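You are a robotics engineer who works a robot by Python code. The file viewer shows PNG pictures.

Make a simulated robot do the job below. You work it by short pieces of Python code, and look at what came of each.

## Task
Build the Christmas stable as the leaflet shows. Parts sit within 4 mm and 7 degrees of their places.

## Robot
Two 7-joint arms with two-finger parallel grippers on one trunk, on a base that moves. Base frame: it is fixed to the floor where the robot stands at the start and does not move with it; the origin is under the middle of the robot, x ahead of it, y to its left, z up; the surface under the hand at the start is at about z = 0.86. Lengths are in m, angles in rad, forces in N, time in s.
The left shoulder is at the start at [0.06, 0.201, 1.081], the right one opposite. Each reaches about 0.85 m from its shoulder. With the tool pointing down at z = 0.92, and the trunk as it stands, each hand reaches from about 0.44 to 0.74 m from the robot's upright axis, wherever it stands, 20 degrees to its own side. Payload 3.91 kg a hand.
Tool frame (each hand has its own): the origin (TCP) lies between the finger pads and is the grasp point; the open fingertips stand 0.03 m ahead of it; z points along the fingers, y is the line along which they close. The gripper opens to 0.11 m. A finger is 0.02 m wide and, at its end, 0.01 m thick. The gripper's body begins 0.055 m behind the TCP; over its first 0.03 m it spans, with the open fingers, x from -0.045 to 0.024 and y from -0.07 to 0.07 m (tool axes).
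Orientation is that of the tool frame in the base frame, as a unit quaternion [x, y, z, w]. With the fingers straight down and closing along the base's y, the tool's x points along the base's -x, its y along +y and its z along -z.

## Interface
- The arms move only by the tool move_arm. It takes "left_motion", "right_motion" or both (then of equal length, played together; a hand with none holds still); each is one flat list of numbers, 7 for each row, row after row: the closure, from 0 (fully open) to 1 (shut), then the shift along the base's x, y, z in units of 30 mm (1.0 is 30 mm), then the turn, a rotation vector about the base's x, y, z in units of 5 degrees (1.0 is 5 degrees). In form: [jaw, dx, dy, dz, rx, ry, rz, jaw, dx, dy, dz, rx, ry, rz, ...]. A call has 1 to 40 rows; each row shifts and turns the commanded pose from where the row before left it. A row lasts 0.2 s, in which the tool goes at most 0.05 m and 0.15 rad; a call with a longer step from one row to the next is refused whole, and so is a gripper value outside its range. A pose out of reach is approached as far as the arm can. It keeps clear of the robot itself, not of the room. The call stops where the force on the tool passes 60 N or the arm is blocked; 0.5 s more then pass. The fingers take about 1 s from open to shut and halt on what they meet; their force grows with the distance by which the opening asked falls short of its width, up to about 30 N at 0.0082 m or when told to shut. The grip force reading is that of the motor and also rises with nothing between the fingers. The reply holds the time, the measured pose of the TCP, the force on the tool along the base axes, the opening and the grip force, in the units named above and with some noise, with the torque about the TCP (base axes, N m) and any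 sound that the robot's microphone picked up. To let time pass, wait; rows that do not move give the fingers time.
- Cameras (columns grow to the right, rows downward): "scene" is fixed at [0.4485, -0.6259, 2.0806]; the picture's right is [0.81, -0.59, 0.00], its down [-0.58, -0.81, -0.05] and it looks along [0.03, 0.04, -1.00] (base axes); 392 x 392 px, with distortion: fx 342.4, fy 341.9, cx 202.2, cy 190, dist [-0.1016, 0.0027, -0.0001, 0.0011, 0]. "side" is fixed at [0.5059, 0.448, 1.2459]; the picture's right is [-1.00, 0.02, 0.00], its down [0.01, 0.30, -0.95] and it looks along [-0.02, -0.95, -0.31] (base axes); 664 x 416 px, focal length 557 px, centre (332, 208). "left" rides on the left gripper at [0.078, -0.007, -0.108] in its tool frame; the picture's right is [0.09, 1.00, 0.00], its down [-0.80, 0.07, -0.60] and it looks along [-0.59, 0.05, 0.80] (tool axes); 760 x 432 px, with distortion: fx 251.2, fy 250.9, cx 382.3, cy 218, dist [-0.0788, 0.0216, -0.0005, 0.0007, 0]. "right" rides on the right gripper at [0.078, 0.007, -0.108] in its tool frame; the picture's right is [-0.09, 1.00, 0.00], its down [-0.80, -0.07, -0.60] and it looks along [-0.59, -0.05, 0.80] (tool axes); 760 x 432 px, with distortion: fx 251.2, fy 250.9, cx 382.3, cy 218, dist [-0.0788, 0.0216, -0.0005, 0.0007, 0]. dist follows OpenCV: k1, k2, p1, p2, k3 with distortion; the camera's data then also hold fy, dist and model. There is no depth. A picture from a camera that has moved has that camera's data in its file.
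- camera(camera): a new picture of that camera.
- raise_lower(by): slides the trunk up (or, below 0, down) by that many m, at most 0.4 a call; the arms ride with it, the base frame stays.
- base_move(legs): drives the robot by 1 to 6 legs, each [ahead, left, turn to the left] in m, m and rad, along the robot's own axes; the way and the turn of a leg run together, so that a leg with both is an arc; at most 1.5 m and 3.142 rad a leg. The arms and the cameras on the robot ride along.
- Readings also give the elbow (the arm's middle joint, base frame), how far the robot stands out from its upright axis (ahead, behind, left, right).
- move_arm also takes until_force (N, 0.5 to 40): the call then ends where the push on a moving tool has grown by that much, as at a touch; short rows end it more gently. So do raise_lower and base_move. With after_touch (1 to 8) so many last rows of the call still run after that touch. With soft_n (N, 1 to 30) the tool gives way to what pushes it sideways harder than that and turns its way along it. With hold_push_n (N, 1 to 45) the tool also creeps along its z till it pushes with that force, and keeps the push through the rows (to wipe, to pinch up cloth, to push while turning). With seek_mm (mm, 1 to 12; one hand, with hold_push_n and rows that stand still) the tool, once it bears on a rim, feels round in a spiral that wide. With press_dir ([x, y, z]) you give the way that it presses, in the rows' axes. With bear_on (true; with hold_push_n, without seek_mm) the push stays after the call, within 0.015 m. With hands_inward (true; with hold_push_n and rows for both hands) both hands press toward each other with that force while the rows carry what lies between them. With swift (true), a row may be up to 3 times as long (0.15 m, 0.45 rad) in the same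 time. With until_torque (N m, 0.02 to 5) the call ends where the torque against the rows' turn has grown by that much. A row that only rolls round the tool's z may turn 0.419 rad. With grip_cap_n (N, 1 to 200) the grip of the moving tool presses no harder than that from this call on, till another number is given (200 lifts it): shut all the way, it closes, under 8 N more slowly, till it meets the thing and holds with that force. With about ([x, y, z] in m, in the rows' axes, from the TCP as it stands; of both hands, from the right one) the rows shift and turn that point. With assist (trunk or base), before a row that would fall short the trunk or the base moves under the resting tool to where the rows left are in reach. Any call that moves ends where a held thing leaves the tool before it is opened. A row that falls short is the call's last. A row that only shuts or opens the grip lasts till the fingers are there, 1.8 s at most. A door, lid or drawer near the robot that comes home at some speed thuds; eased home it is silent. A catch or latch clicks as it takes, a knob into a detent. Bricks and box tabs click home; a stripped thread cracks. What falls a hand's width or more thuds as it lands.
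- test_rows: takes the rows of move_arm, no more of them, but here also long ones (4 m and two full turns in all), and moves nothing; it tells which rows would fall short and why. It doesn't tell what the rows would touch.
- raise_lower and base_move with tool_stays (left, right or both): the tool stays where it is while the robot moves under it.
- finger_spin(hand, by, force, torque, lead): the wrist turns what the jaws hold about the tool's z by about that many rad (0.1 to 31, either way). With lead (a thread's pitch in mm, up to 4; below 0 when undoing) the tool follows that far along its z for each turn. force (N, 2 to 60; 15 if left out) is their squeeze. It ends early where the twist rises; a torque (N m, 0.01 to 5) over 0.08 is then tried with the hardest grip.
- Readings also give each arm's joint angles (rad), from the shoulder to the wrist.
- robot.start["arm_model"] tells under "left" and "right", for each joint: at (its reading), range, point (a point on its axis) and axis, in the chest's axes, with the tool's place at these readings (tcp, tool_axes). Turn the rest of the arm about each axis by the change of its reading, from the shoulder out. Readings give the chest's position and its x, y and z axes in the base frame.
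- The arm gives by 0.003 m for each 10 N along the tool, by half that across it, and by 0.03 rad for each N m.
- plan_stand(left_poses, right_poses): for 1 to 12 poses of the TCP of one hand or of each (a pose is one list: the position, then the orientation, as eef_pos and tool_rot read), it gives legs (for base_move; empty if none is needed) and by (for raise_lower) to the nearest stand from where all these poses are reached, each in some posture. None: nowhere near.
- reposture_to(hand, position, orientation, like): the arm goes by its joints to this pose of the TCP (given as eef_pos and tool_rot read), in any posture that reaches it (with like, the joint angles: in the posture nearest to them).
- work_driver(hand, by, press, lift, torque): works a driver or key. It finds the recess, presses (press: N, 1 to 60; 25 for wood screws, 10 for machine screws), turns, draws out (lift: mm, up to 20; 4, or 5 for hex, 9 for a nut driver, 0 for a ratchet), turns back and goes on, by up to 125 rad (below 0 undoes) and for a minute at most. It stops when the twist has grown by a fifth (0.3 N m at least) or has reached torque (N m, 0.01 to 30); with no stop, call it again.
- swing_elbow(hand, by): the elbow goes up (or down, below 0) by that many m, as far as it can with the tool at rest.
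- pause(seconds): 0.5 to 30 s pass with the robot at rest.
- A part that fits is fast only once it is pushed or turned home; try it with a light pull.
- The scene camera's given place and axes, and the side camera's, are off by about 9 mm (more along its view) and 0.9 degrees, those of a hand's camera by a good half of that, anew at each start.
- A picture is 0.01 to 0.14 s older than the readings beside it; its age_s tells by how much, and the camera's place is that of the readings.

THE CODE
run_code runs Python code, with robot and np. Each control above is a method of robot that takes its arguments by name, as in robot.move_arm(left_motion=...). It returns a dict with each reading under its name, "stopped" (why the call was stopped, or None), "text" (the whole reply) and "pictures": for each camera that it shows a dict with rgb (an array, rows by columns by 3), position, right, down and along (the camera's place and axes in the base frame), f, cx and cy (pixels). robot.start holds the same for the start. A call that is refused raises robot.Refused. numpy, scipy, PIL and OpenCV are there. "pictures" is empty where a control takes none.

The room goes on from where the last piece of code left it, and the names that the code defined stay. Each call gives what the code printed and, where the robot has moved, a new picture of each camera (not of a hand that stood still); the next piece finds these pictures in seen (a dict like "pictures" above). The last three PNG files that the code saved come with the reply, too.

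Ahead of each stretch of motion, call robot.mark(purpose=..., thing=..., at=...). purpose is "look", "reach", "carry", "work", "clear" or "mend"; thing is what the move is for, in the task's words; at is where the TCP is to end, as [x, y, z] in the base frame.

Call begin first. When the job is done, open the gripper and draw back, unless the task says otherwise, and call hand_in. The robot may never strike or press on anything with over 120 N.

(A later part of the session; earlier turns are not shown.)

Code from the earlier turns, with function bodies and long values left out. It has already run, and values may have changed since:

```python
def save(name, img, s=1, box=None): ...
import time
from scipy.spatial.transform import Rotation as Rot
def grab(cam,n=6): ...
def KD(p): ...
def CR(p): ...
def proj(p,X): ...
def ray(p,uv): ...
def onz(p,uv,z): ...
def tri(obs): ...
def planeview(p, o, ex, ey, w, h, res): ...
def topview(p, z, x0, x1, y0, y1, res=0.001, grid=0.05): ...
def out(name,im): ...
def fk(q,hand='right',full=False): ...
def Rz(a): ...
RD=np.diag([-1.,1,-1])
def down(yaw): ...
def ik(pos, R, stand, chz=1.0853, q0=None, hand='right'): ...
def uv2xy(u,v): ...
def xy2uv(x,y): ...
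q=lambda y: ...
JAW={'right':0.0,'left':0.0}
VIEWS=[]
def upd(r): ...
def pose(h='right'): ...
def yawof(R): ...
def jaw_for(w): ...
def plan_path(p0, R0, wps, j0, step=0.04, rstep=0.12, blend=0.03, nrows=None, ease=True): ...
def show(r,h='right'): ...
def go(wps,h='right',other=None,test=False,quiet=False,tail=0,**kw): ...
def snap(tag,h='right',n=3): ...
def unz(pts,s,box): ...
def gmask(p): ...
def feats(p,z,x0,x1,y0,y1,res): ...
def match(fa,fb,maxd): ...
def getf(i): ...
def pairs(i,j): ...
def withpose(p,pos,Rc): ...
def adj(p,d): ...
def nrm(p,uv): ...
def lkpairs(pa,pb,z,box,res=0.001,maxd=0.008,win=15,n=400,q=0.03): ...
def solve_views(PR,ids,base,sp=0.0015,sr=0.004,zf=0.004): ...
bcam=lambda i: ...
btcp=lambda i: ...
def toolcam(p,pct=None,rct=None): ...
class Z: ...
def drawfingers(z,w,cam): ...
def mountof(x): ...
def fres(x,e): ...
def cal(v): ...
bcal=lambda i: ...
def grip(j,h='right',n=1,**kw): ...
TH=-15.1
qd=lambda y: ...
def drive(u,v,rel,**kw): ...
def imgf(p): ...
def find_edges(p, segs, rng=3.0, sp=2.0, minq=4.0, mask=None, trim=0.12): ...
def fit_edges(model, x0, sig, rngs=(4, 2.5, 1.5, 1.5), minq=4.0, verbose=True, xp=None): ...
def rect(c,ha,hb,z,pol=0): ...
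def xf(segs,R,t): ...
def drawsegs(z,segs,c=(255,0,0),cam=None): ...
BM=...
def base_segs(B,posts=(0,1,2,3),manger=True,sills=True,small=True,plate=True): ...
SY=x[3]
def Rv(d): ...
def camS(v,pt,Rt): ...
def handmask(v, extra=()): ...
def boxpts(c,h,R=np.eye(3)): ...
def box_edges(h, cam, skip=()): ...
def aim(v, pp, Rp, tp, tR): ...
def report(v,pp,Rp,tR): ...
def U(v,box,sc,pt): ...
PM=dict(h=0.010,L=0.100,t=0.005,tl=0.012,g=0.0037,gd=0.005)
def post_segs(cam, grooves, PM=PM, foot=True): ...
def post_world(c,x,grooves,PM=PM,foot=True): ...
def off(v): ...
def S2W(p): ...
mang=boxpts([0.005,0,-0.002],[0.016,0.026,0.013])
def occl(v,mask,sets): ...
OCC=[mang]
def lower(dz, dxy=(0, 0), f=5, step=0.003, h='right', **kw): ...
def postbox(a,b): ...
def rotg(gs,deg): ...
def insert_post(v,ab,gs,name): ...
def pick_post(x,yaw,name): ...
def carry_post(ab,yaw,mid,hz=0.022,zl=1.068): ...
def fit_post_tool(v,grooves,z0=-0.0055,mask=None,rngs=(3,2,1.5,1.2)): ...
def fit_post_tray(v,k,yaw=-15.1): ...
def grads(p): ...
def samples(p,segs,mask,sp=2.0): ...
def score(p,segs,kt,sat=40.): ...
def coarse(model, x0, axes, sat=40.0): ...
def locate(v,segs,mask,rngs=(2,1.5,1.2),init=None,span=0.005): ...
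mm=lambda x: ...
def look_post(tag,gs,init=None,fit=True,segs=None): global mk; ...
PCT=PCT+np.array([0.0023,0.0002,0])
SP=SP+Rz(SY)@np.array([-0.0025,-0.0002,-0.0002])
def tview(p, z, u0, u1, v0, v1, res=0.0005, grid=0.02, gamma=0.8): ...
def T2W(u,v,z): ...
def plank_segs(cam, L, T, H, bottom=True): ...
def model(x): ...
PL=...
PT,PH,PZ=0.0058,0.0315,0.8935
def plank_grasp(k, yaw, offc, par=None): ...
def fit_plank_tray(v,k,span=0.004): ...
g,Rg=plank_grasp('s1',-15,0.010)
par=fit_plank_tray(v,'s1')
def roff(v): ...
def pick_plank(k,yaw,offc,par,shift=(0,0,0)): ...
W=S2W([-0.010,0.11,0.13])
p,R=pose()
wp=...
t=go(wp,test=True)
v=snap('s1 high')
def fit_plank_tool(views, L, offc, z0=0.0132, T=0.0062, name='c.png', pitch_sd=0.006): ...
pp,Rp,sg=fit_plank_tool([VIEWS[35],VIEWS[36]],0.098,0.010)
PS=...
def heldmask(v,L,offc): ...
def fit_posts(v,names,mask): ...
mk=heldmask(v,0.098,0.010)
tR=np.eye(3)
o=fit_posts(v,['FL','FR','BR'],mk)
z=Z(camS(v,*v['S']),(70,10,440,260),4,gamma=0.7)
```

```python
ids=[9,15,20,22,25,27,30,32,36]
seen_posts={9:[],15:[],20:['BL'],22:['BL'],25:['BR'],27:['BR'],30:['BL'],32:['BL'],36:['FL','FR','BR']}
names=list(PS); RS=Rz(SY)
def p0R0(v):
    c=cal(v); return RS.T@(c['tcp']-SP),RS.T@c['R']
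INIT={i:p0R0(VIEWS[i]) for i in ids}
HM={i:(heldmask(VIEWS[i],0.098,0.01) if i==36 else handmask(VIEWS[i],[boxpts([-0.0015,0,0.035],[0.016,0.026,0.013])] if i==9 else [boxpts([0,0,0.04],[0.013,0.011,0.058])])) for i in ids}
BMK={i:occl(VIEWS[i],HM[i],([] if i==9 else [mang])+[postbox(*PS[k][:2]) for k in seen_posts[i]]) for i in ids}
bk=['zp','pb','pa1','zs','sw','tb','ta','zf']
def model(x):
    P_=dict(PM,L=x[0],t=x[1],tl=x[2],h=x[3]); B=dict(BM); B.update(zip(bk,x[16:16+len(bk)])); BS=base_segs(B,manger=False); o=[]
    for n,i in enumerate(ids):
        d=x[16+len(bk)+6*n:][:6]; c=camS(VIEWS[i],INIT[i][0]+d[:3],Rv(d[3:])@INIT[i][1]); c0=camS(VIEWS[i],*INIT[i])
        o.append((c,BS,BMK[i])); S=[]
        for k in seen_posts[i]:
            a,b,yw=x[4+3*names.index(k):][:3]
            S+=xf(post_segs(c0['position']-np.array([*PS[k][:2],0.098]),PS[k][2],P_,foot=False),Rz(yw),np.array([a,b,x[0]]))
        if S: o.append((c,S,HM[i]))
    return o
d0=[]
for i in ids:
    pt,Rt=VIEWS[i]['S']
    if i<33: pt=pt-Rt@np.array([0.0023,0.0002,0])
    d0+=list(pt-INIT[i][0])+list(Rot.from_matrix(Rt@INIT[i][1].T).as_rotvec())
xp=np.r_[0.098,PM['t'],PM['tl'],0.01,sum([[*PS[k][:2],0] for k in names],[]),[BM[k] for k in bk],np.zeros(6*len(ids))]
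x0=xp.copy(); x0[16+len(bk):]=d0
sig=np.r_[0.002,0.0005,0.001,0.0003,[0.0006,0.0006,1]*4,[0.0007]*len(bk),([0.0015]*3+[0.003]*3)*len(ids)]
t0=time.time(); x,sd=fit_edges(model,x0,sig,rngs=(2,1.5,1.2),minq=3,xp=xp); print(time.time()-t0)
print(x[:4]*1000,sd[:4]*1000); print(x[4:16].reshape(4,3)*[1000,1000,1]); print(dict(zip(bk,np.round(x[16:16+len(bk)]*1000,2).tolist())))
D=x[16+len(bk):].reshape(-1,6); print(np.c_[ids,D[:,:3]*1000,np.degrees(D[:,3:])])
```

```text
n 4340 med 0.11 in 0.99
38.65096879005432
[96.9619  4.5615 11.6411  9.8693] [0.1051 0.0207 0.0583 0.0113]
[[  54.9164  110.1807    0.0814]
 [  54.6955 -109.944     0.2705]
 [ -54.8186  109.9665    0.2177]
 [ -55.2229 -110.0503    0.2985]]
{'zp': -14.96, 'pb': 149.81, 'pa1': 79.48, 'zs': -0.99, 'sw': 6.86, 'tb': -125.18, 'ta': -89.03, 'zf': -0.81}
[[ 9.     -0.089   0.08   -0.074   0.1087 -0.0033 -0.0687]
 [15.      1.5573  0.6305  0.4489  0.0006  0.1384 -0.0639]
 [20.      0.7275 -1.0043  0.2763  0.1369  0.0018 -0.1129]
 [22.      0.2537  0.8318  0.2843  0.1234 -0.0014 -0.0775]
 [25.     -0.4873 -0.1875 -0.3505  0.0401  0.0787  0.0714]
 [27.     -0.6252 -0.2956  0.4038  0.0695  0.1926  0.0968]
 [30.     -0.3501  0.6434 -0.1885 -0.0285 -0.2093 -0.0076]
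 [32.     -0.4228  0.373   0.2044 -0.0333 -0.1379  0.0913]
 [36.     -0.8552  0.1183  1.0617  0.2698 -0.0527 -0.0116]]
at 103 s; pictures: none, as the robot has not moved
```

```python
PM.update(L=0.097,t=0.00456,tl=0.0116,h=0.00987); BM.update(dict(zip(bk,x[16:16+len(bk)])))
for n,k in enumerate(names): PS[k][0],PS[k][1]=x[4+3*n],x[5+3*n]
SOL={'manger':(np.array([0.005,0,-0.003]),np.array([0.015,0.025,0.012]),np.eye(3))}
def addposts():
    for k,(a,b,gs) in PS.items():
        SOL[k]=(np.array([a,b,0.0485]),np.array([0.01,0.01,0.0485]),np.eye(3)); SOL[k+'t']=(np.array([a,b,0.103]),np.array([0.005,0.005,0.006]),np.eye(3))
addposts()
def hidden(cam,X,own=(),sol=None,infl=0.0008):
    hid=np.zeros(len(X),bool)
    for k,(c,h,R) in (sol or SOL).items():
        if k in own: continue
        o=R.T@(cam-c); d=(X-cam)@R; d=np.where(np.abs(d)<1e-12,1e-12,d); hh=h+infl
        t1=(-hh-o)/d;t2=(hh-o)/d; tn=np.minimum(t1,t2).max(1); tf=np.maximum(t1,t2).min(1)
        hid|=(tn<tf)&(tf>0)&(tn<1-0.002/np.linalg.norm(d,axis=1))
    return hid
def visible(cam,segs,own=(),sol=None):
    o=[]
    for s in segs:
        n=int(np.clip(np.linalg.norm(s[1]-s[0])/0.002,6,60)); t=np.linspace(0,1,n); X=s[0]+(s[1]-s[0])*t[:,None]; vis=~hidden(cam,X,own,sol)
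        i=0
        while i<n:
            if vis[i]:
                j=i
                while j+1<n and vis[j+1]: j+=1
                if j-i>=2: o.append((X[i],X[j],0))
                i=j+1
            else: i+=1
    return o
EXTRA=[]
def stable_segs(cam,posts=True):
    S=visible(cam,base_segs(BM,manger=False))
    if posts:
        for k,(a,b,gs) in PS.items():
            t=np.array([a,b,PM['L']]); S+=visible(cam,xf(post_segs(cam-t,gs,foot=False),np.eye(3),t),own=(k,k+'t'))
    for f in EXTRA: S+=f(cam)
    return S
def locS(v,mask,init=None,span=0.003,png='a.png',box=(60,0,700,265),sc=2.3):
    p0,R0=p0R0(v); 
    if init is not None: p0=p0+init[:3]
    S=stable_segs(p0+R0@PCT); locate(v,S,mask,init=init,span=span)
    if png: drawsegs(Z(camS(v,*v['S']),box,sc,gamma=0.75),S).save(png)
    return S
locS(v,mk); P,e=report(v,pp,Rp,tR)
def wall(k0,k1):
    a=np.array(PS[k0][:2]);b=np.array(PS[k1][:2]); d=b-a
    return (a+b)/2,np.degrees(np.arctan2(d[1],d[0]))
cw,yw=wall('FL','BL'); tR=Rz(yw); print(cw,yw)
p1,R1=aim(v,pp,Rp,[*cw,0.113],tR)
r=go([(p1,R1,None)],step=0.006,tail=1,ease=False)
v=snap('s1 hover'); locS(v,mk); P,e=report(v,pp,Rp,tR)
Z(v,(350,60,420,170),9,gamma=0.75).save('b.png')
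Z(robot.camera(camera='side')['pictures']['side'],(270,100,350,200),9).save('c.png')
```

```text
n 877 med 0.12 in 0.95
tool in S [-10.5876 108.7031 167.9632] yaw 0.03 tilt [ 0.1863 -0.2319] corr [-0.8  0.1  1.1] [ 0.26 -0.06 -0.01] sd [0.08 0.1  0.11]
part in S [ -0.85 109.   123.19] rot err [ 0.12 -0.5  -0.07]
[0.     0.1101] 0.11184240450003756
right t 103.9 stop None pos [ 0.5282 -0.8661  1.0429] yaw -12.63 tilt [0.16 0.44] F [0.0, 0.0, -0.3] T [-0.05, 0.0, 0.03] w 0.0049 g 29.8
   >> right joints allow a turn about the tool's z of: [3.665, -3.316]
view 37 s1 hover cam in tool [ 0.0771  0.0063 -0.1089]
n 854 med 0.11 in 0.96
tool in S [ -8.8417 110.3659 157.8273] yaw 0.05 tilt [0.3507 0.3312] corr [ 0.3 -0.6  0.2] [ 0.31 -0.07 -0.1 ] sd [0.08 0.09 0.11]
part in S [  0.45 110.79 112.97] rot err [ 0.29  0.07 -0.16]
at 104 s; pictures: scene, right, side, a.png, b.png, c.png
```

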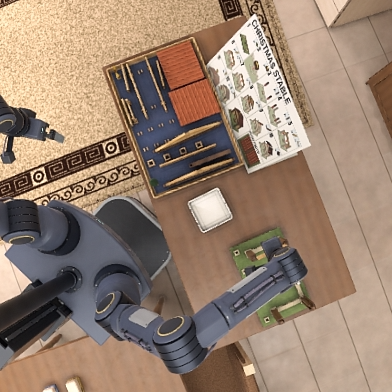

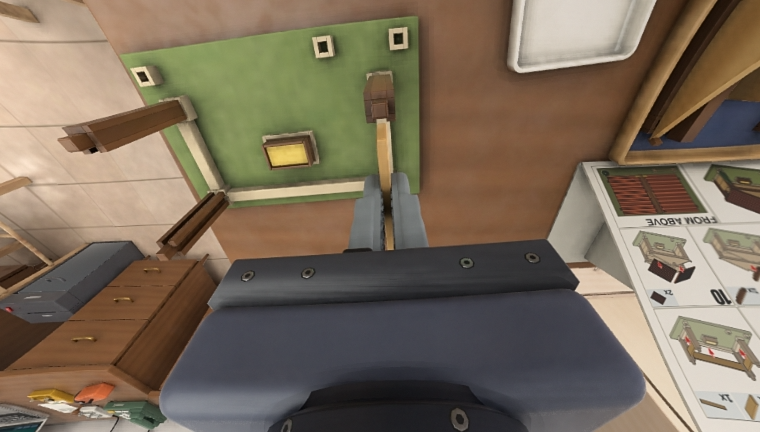

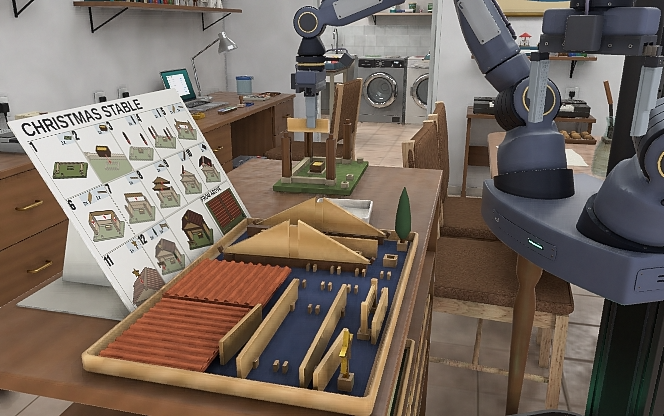

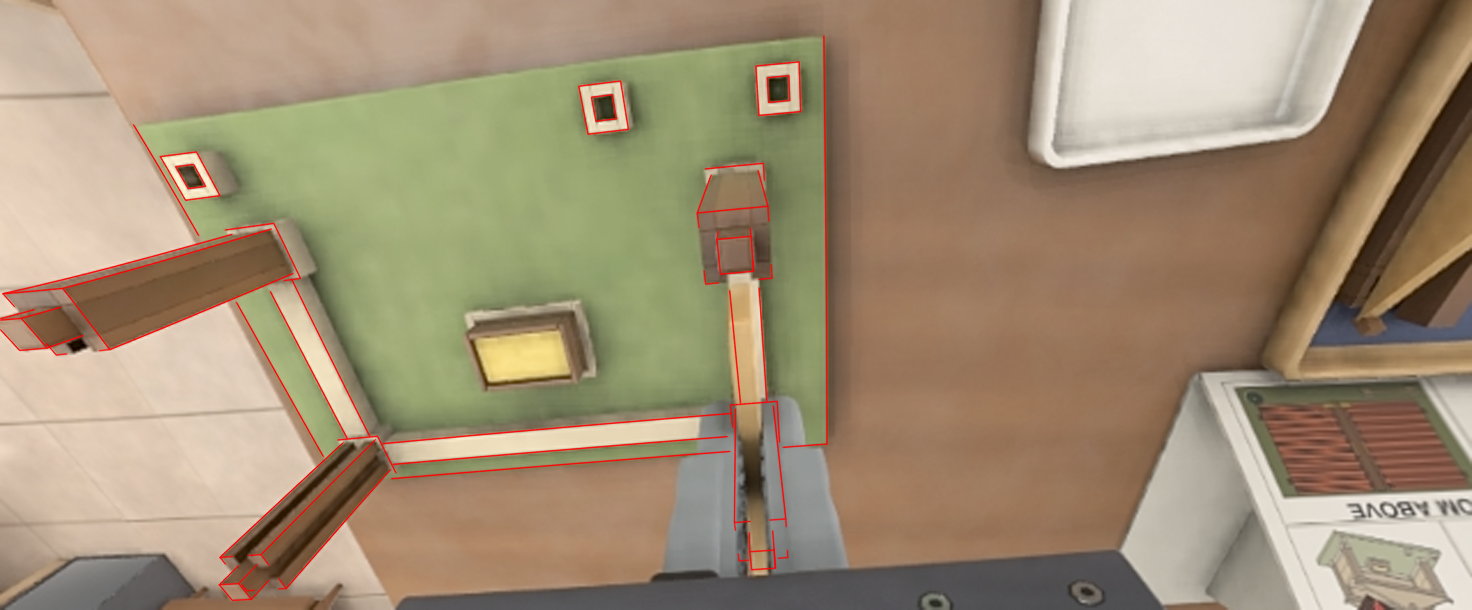

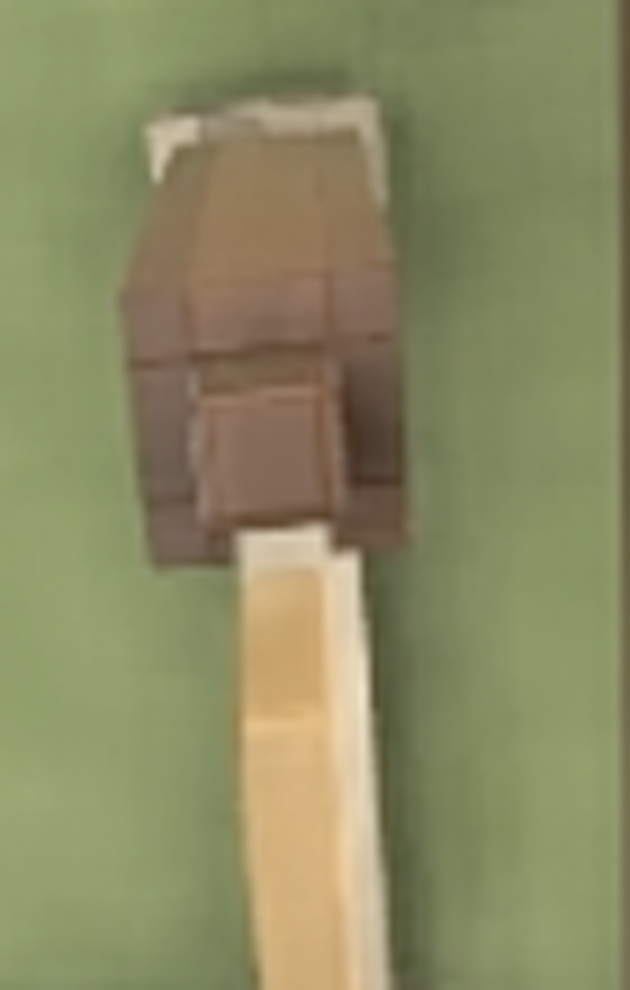

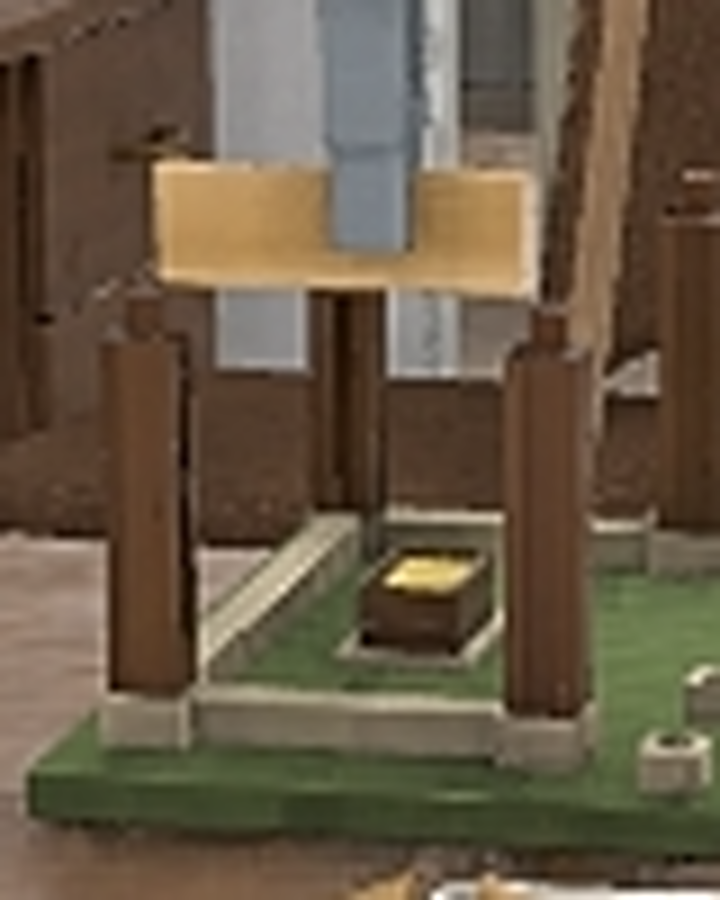

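```python
def ends(v,L):
    pt,Rt=v['S']; P=pt+Rt@pp; ax=Rt@Rp[:,0]
    print('  ends',np.round((P-ax*L/2)*1000,2),np.round((P+ax*L/2)*1000,2))
lower(0.0125,(-0.0004,-0.0006),f=2.5)
v=snap('s1 hover2'); locS(v,mk,png=None); P,e=report(v,pp,Rp,tR); ends(v,0.098)
Z(v,(350,60,420,170),9,gamma=0.75).save('b.png')
```

```text
right t 105.4 stop None pos [ 0.5273 -0.8667  1.0298] yaw -12.63 tilt [0.15 0.33] F [0.0, -1.2, -0.2] T [-0.04, 0.01, -0.03] w 0.0049 g 29.9
   >> right joints allow a turn about the tool's z of: [3.665, -3.316]
sank 13.1 mm
view 38 s1 hover2 cam in tool [ 0.0757  0.0065 -0.1089]
n 871 med 0.12 in 0.96
tool in S [ -9.8754 109.9011 145.7879] yaw 0.06 tilt [0.3811 0.3208] corr [-0.7 -0.4  1.2] [ 0.32  0.03 -0.05] sd [0.07 0.08 0.1 ]
part in S [ -0.57 110.35 100.93] rot err [ 0.32  0.05 -0.16]
  ends [-49.57 110.39 100.98] [ 48.43 110.31 100.88]
at 105 s; pictures: scene, right, side, b.png
```

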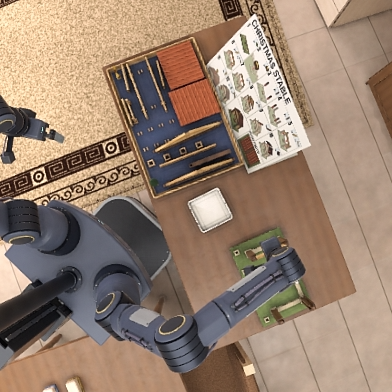

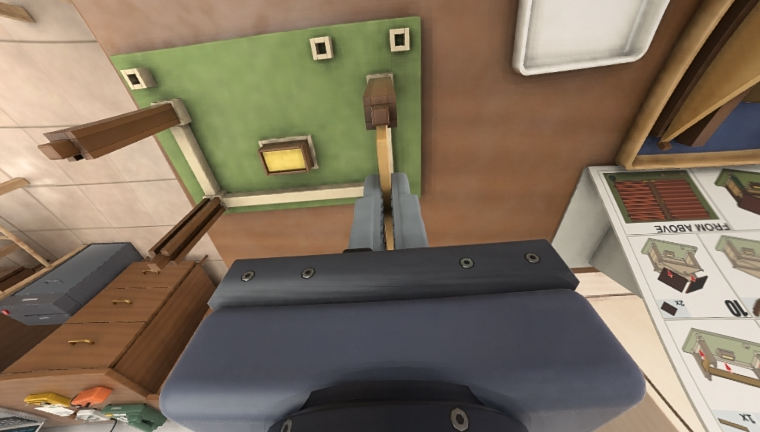

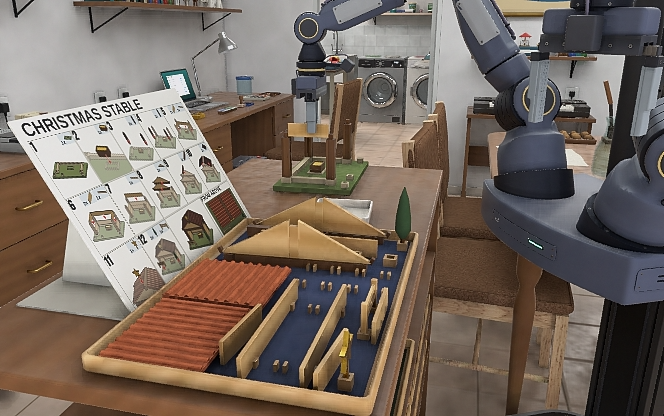

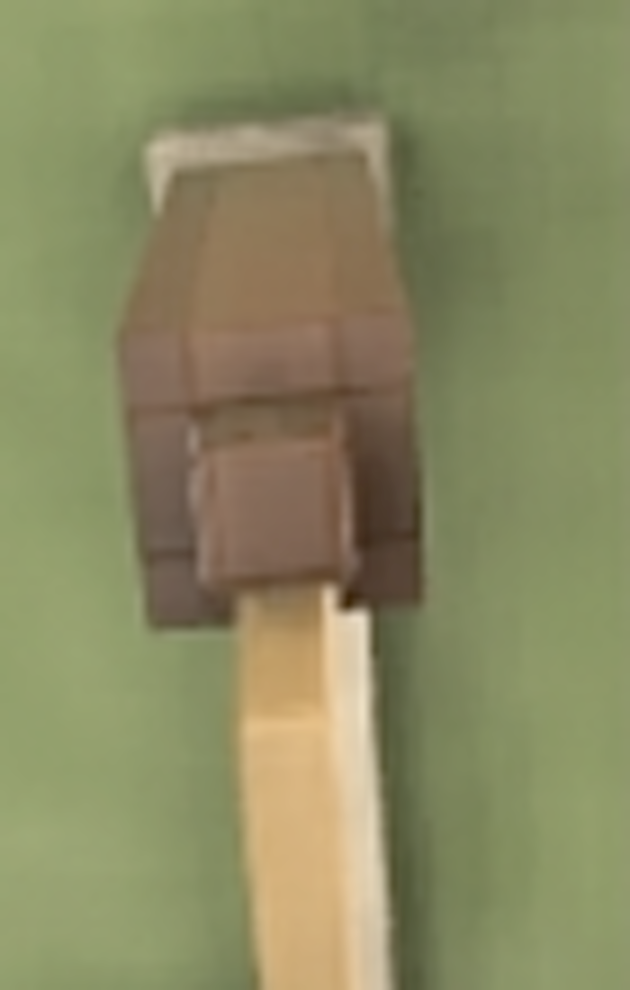

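```python
def slide(dz,dxy=(0,0),f=4,rot=(0,0,0),slow=0.009):
    p,R=pose(); d=Rz(SY)@np.array([dxy[0],dxy[1],0]); w=Rz(SY)@np.array(rot,float)/5
    j=JAW['right']; rows=[[j,d[0]/0.03,d[1]/0.03,-0.001/0.03,*w]]
    n=int(round(slow/0.002)); rows+=[[j,0,0,-0.002/0.03,0,0,0]]*n
    rest=dz-0.001-n*0.002; m=int(np.ceil(rest/0.005))
    if m>0: rows+=[[j,0,0,-rest/m/0.03,0,0,0]]*m
    r=upd(robot.move_arm(right_motion=[float(a) for b in rows for a in b],until_force=f)); show(r); print('sank %.1f mm'%((p[2]-pose()[0][2])*1000)); return r
slide(0.106,(0.0003,-0.0001))
v=snap('s1 down'); locS(v,mk); P,e=report(v,pp,Rp,tR); ends(v,0.098)
Z(robot.camera(camera='side')['pictures']['side'],(270,100,350,200),9).save('c.png')
```

```text
right t 111.0 stop stopped in row 25 (right hand): the force on the tool changed by as much as was asked; the commanded pose now lies on the row's line, as far along as the tool got pos [ 0.529  -0.868   0.9308] yaw -12.63 tilt [0.15 0.33] F [-0.6, 0.4, -0.5] T [-0.01, 0.01, 0.01] w 0.0049 g 30.2
   >> right joints allow a turn about the tool's z of: [3.665, -3.491]
   >> stopped in row 25 (right hand): the force on the tool changed by as much as was asked; the commanded pose now lies on the row's line, as far along as the tool got
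sank 99.0 mm
view 39 s1 down cam in tool [ 0.0782  0.0068 -0.1096]
n 819 med 0.21 in 0.93
tool in S [ -9.4086 109.7167  46.1875] yaw 0.08 tilt [0.4069 0.3482] corr [-0.9  0.1  0.3] [ 0.3   0.05 -0.09] sd [0.02 0.02 0.07]
part in S [ -0.13 110.19   1.32] rot err [ 0.34  0.08 -0.14]
  ends [-49.13 110.21   1.39] [ 48.87 110.17   1.25]
at 111 s; pictures: scene, right, side, a.png, c.png
```

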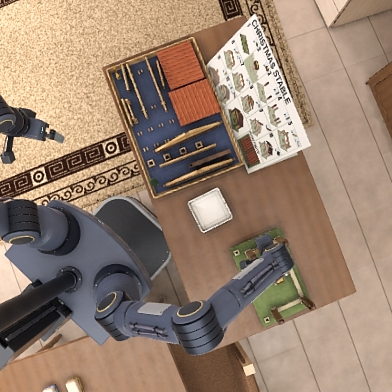

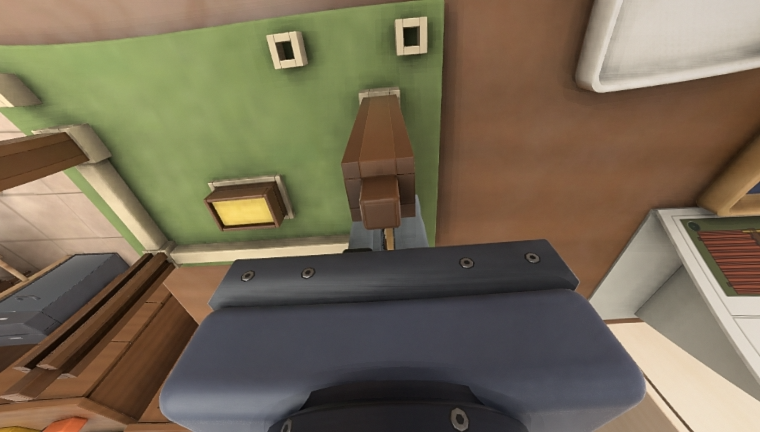

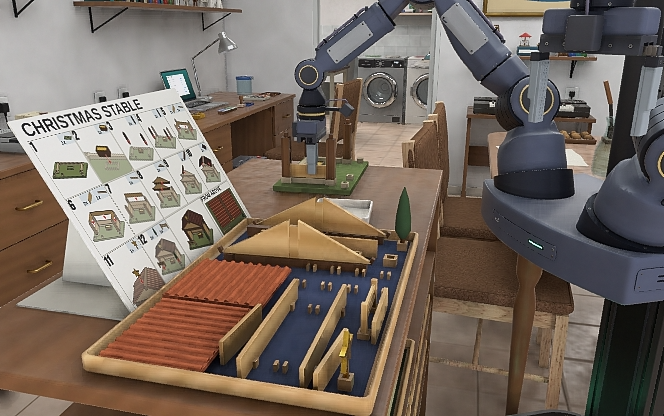

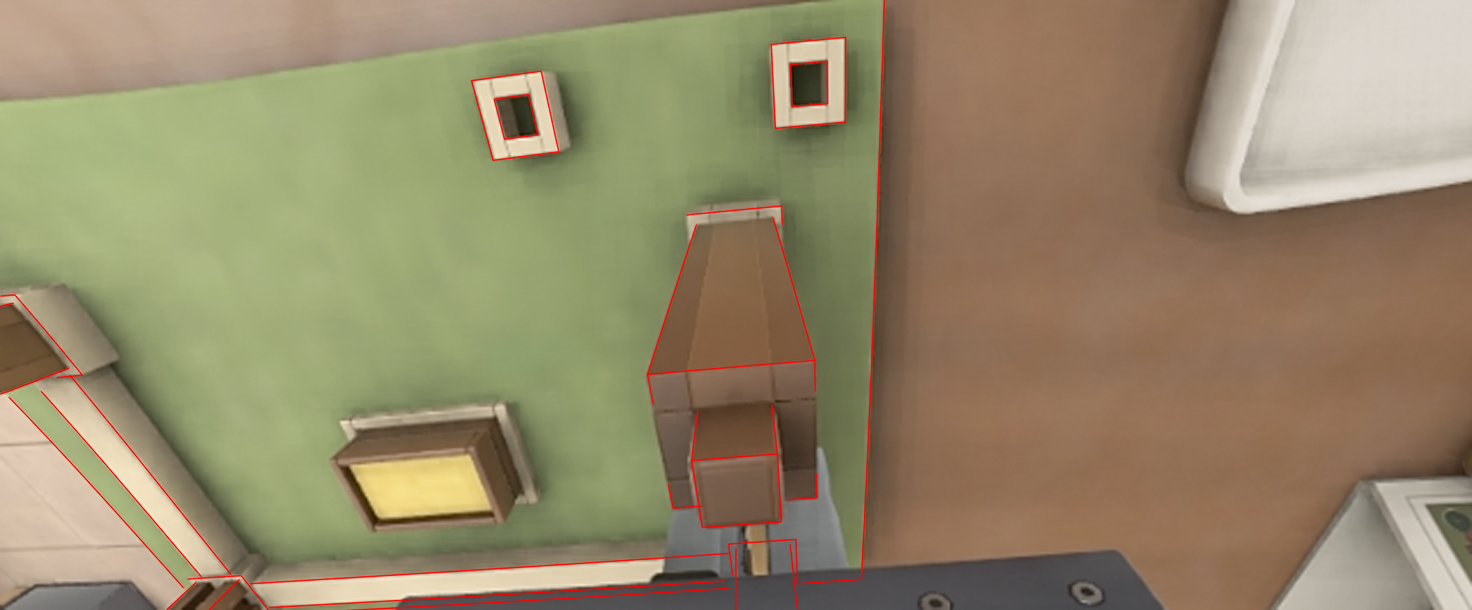

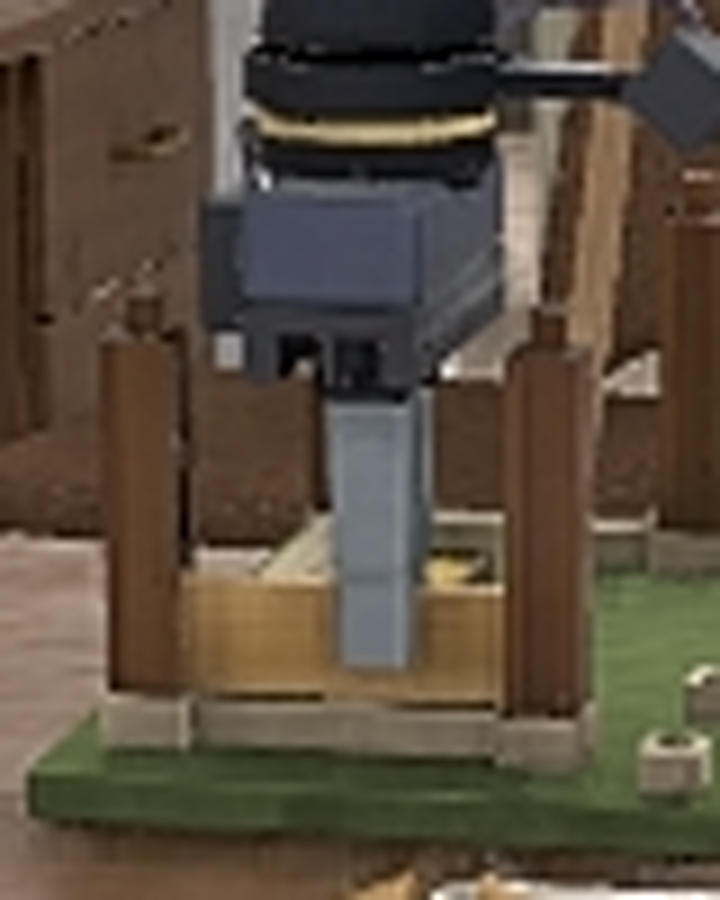

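```python
def addplank(name,k0,k1,layer,L):
    cw,yw=wall(k0,k1); SOL[name]=(np.array([*cw,0.016+0.032*layer]),np.array([L/2,0.0028,0.016]),Rz(yw))
addplank('wl0','FL','BL',0,0.098)
p,R=pose()
robot.mark(purpose='clear',thing='short wall plank',at=[float(p[0]),float(p[1]),1.04])
grip(jaw_for(0.018))
g,Rg=plank_grasp('l1',-15,0.025)
wp=[([p[0],p[1],1.0],None,None),([p[0],p[1]+0.02,1.045],None,None),([g[0],g[1]-0.05,1.02],Rg,None),([g[0],g[1],0.995],Rg,None),([g[0],g[1],0.96],Rg,None)]
t=go(wp,test=True); assert 'every row' in t['text']
robot.mark(purpose='reach',thing='long wall plank',at=[float(a) for a in g])
r=go(wp,step=0.045,blend=0.02,tail=1)
v=snap('above l1')
par=fit_plank_tray(v,'l1')
```

```text
right t 112.0 stop None pos [ 0.5292 -0.8672  0.9306] yaw -12.63 tilt [0.16 0.44] F [0.08, 0.01, 0.04] T [0.0, 0.02, -0.01] w 0.018 g 0.1
   >> right joints allow a turn about the tool's z of: [3.665, -3.491]
16 rows: every row is in reach
right t 116.3 stop None pos [ 0.4895 -0.4519  0.9609] yaw -14.82 tilt [-0.48 -0.17] F [-0.2, -0.8, 0.5] T [0.01, 0.01, -0.03] w 0.018 g 0.0
   >> right joints allow a turn about the tool's z of: [2.618, -4.363]
view 40 above l1 cam in tool [ 0.0763  0.0066 -0.1084]
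n 68 med 0.37 in 0.96
l1 [ 0.6154 -0.3093  0.1371  0.8937] [0.0002 0.0001 0.0884 0.0005]
at 116 s; pictures: scene, right, side, a.png
```

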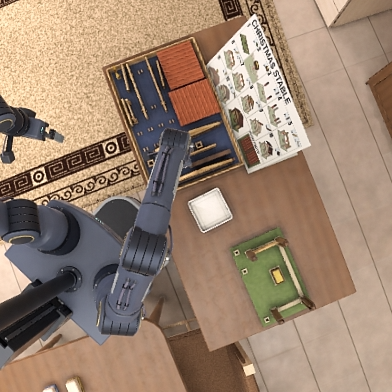

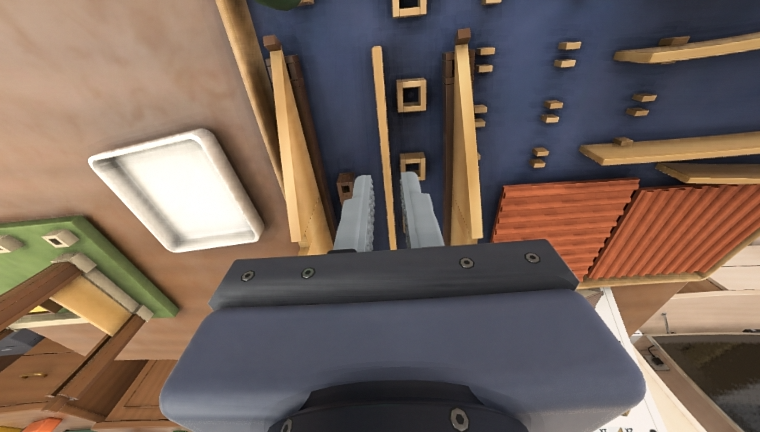

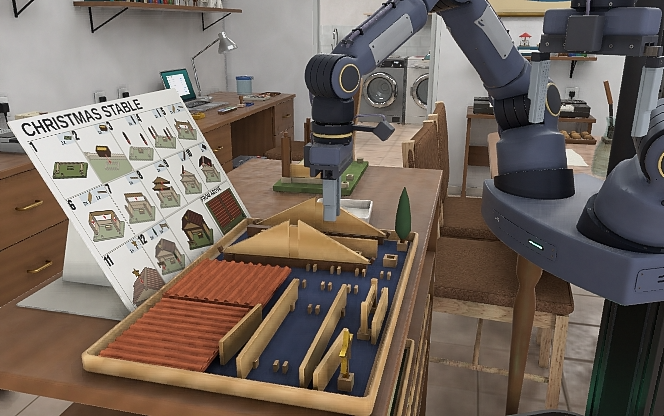

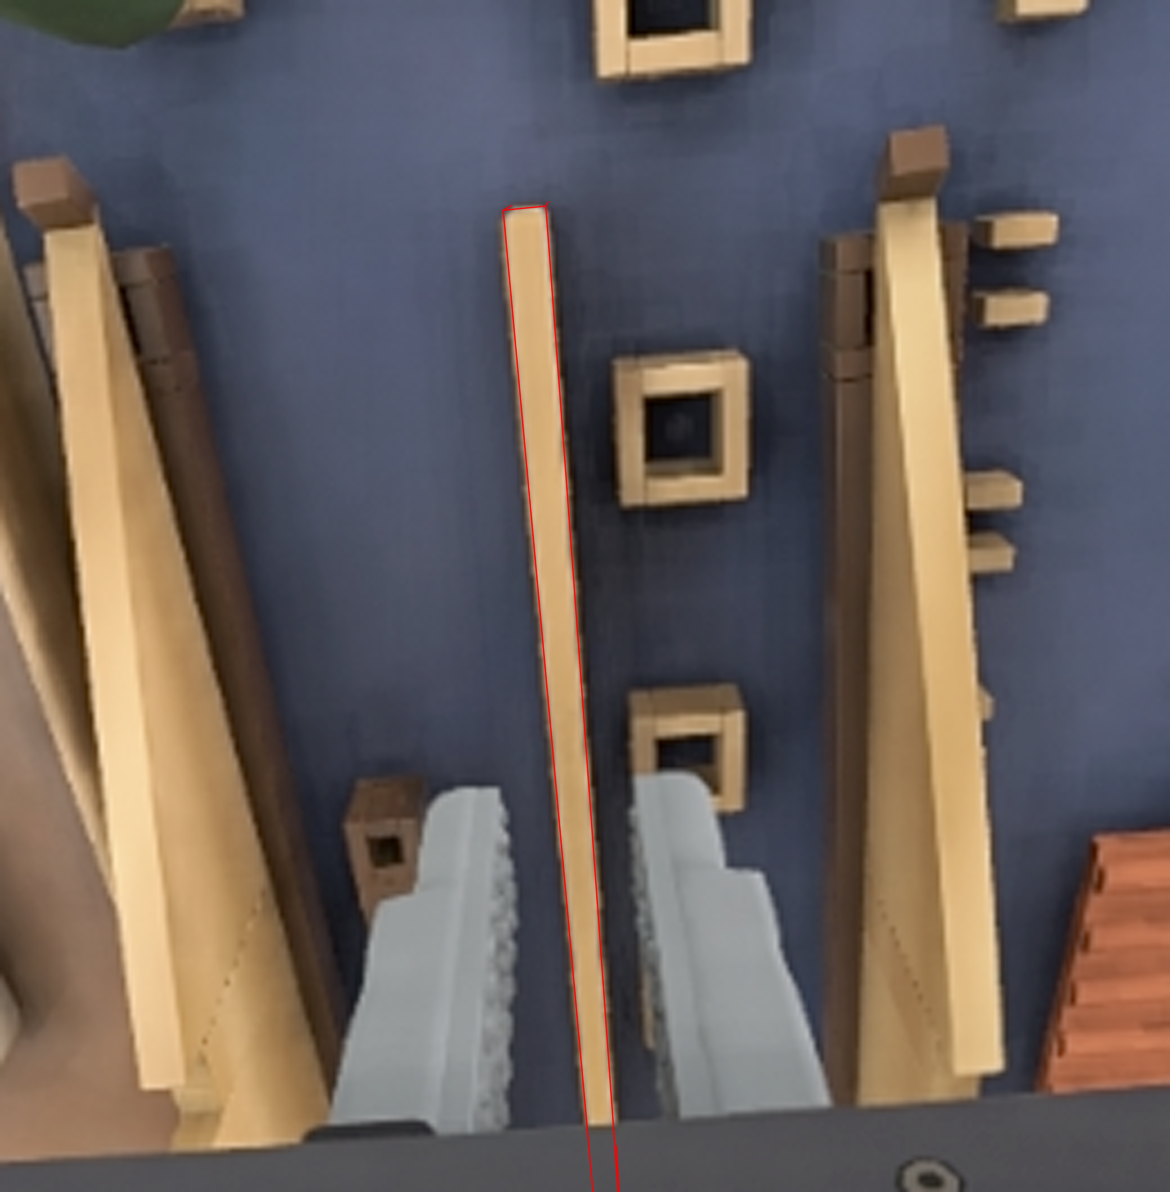

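```python
v=pick_plank('l1',-15,0.025,par,shift=(0,0,0.0007)); iG=len(VIEWS)-1
W=S2W([0.055,0.025,0.13])
robot.mark(purpose='carry',thing='long wall plank',at=[float(W[0]),float(W[1]),0.931])
p,R=pose()
wp=[(p+[0,0,0.03],None,None),([p[0],p[1],1.04],None,None),([0.52,-0.62,1.065],down(-45),None),([W[0],W[1]+0.03,1.062],down(SY-90),None),([W[0],W[1],1.050],down(SY-90),None)]
t=go(wp,test=True); assert 'every row' in t['text']
r=go(wp,step=0.045,blend=0.025,tail=2)
v=snap('l1 high')
pp,Rp,sg=fit_plank_tool([VIEWS[iG],v],0.208,0.025,z0=0.0139)
mk=heldmask(v,0.208,0.025); cw,yw=wall('BL','BR'); tR=Rz(yw); print(cw,yw)
locS(v,mk); P,e=report(v,pp,Rp,tR); ends(v,0.208)
Z(v,(340,0,420,110),9,gamma=0.75).save('b.png')
```

```text
right t 117.7 stop None pos [ 0.488  -0.4517  0.9091] yaw -14.82 tilt [ 0.33 -0.16] F [0.5, 0.7, 4.4] T [0.02, -0.03, -0.01] w 0.018 g 0.0
   >> right joints allow a turn about the tool's z of: [2.618, -4.538]
view 41 at l1 cam in tool [ 0.075   0.0057 -0.1081]
Traceback (most recent call last):
  File "code56", line 2, in <module>
    v=pick_plank('l1',-15,0.025,par,shift=(0,0,0.0007)); iG=len(VIEWS)-1
  File "code49", line 8, in pick_plank
    assert abs(r['right_wrist_force'][2])<3
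           ^^^^^^^^^^^^^^^^^^^^^^^^^^^^^^^^
AssertionError
at 118 s; pictures: scene, right, side, a.png
```

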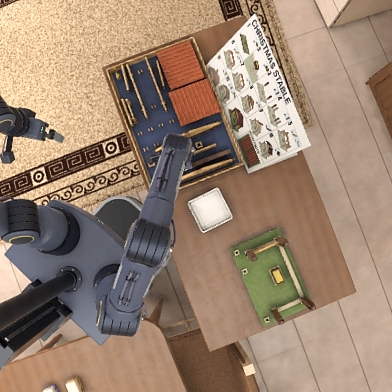

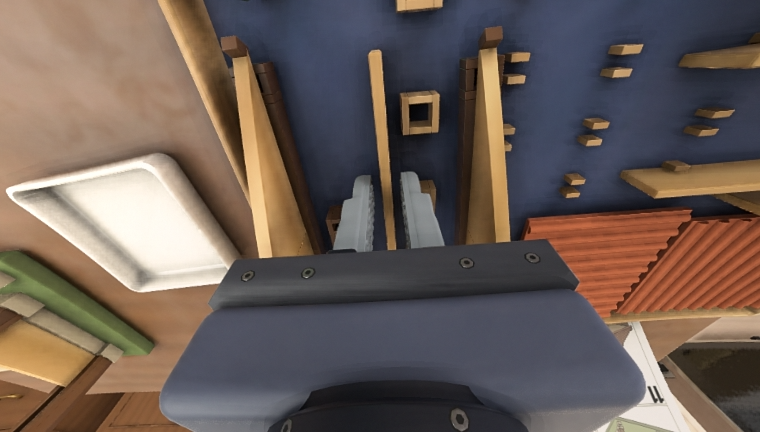

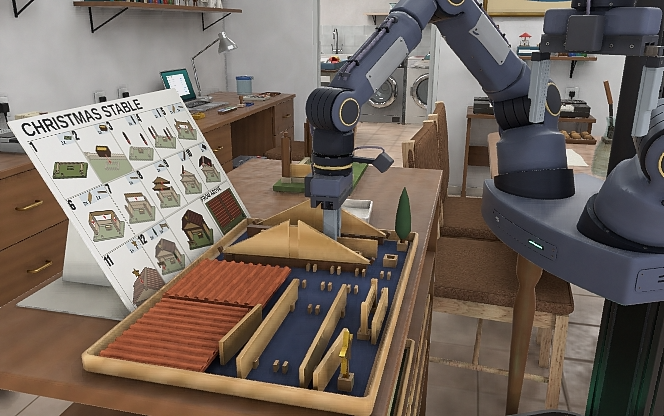

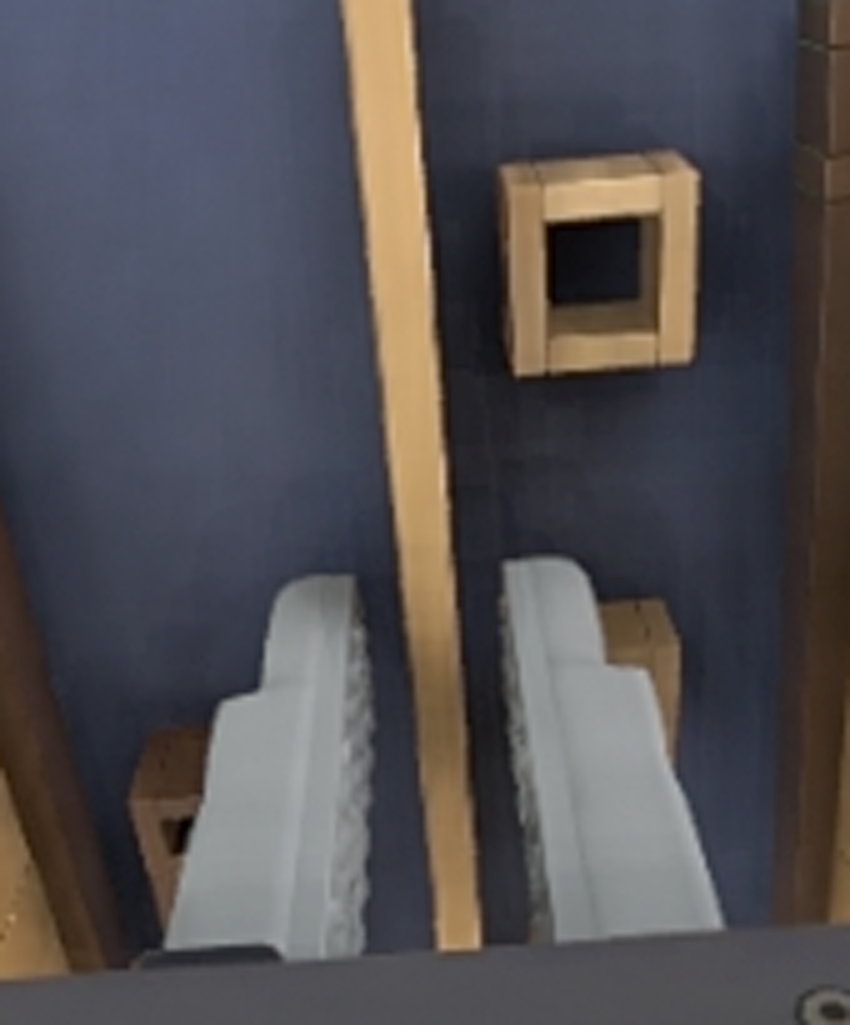

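```python
r=upd(robot.move_arm(right_motion=[JAW['right'],0,0,0.0025/0.03,0,0,0])); show(r)
grip(1.0); v=snap('l1 gripped'); iG=len(VIEWS)-1
z0=cal(v)['tcp'][2]-PZ; print('z0',z0)
W=S2W([0.055,0.025,0.13])
robot.mark(purpose='carry',thing='long wall plank',at=[float(W[0]),float(W[1]),0.933])
p,R=pose()
wp=[(p+[0,0,0.03],None,None),([p[0],p[1],1.04],None,None),([0.52,-0.62,1.065],down(-45),None),([W[0],W[1]+0.03,1.064],down(SY-90),None),([W[0],W[1],1.053],down(SY-90),None)]
t=go(wp,test=True); assert 'every row' in t['text']
r=go(wp,step=0.045,blend=0.025,tail=2)
v=snap('l1 high')
pp,Rp,sg=fit_plank_tool([VIEWS[iG],v],0.208,0.025,z0=z0)
mk=heldmask(v,0.208,0.025); cw,yw=wall('BL','BR'); tR=Rz(yw); print(cw,yw)
locS(v,mk); P,e=report(v,pp,Rp,tR); ends(v,0.208)
Z(v,(340,0,420,110),9,gamma=0.75).save('b.png')
```

```text
right t 118.2 stop None pos [ 0.489  -0.4527  0.9081] yaw -14.82 tilt [ 0.23 -0.03] F [0.2, 0.0, -0.1] T [0.01, -0.04, -0.01] w 0.018 g 0.0
   >> right joints allow a turn about the tool's z of: [2.618, -4.538]
right t 119.0 stop None pos [ 0.4892 -0.4525  0.9083] yaw -14.82 tilt [0.13 0.1 ] F [0.0, 0.12, -0.16] T [-0.01, 0.03, -0.03] w 0.0049 g 30.0
   >> right joints allow a turn about the tool's z of: [2.618, -4.538]
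view 42 l1 gripped cam in tool [ 0.0778  0.0063 -0.1098]
z0 0.01577076475283734
19 rows: every row is in reach
right t 124.1 stop None pos [ 0.5721 -0.9646  1.0551] yaw -102.75 tilt [-0.14 -0.55] F [-0.03, 0.1, -0.24] T [0.02, 0.01, -0.01] w 0.0049 g 30.5
   >> right joints allow a turn about the tool's z of: [1.92, -4.712]
view 43 l1 high cam in tool [ 0.0761  0.0083 -0.1077]
n 86 med 0.14 in 0.95
plank top mid [-25.3768   0.2179  15.7848] rot [-0.013   0.1541 -0.0525] T 6.001564214505192 sd [0.0863 0.0809 0.5986] [0.2656 0.1949 0.0607]
[0.0548 0.0001] -90.0574820571565
n 431 med 0.22 in 0.92
tool in S [ 54.9732  23.7792 169.5983] yaw -89.96 tilt [-0.058  -0.5394] corr [-0.6 -0.4  0.3] [-0.   -0.09  0.01] sd [0.12 0.09 0.16]
part in S [ 55.66  -1.56 122.34] rot err [ 0.1  -0.55  0.15]
  ends [ 55.49 102.44 122.52] [  55.83 -105.56  122.17]
at 124 s; pictures: scene, right, side, c.png, a.png, b.png
```

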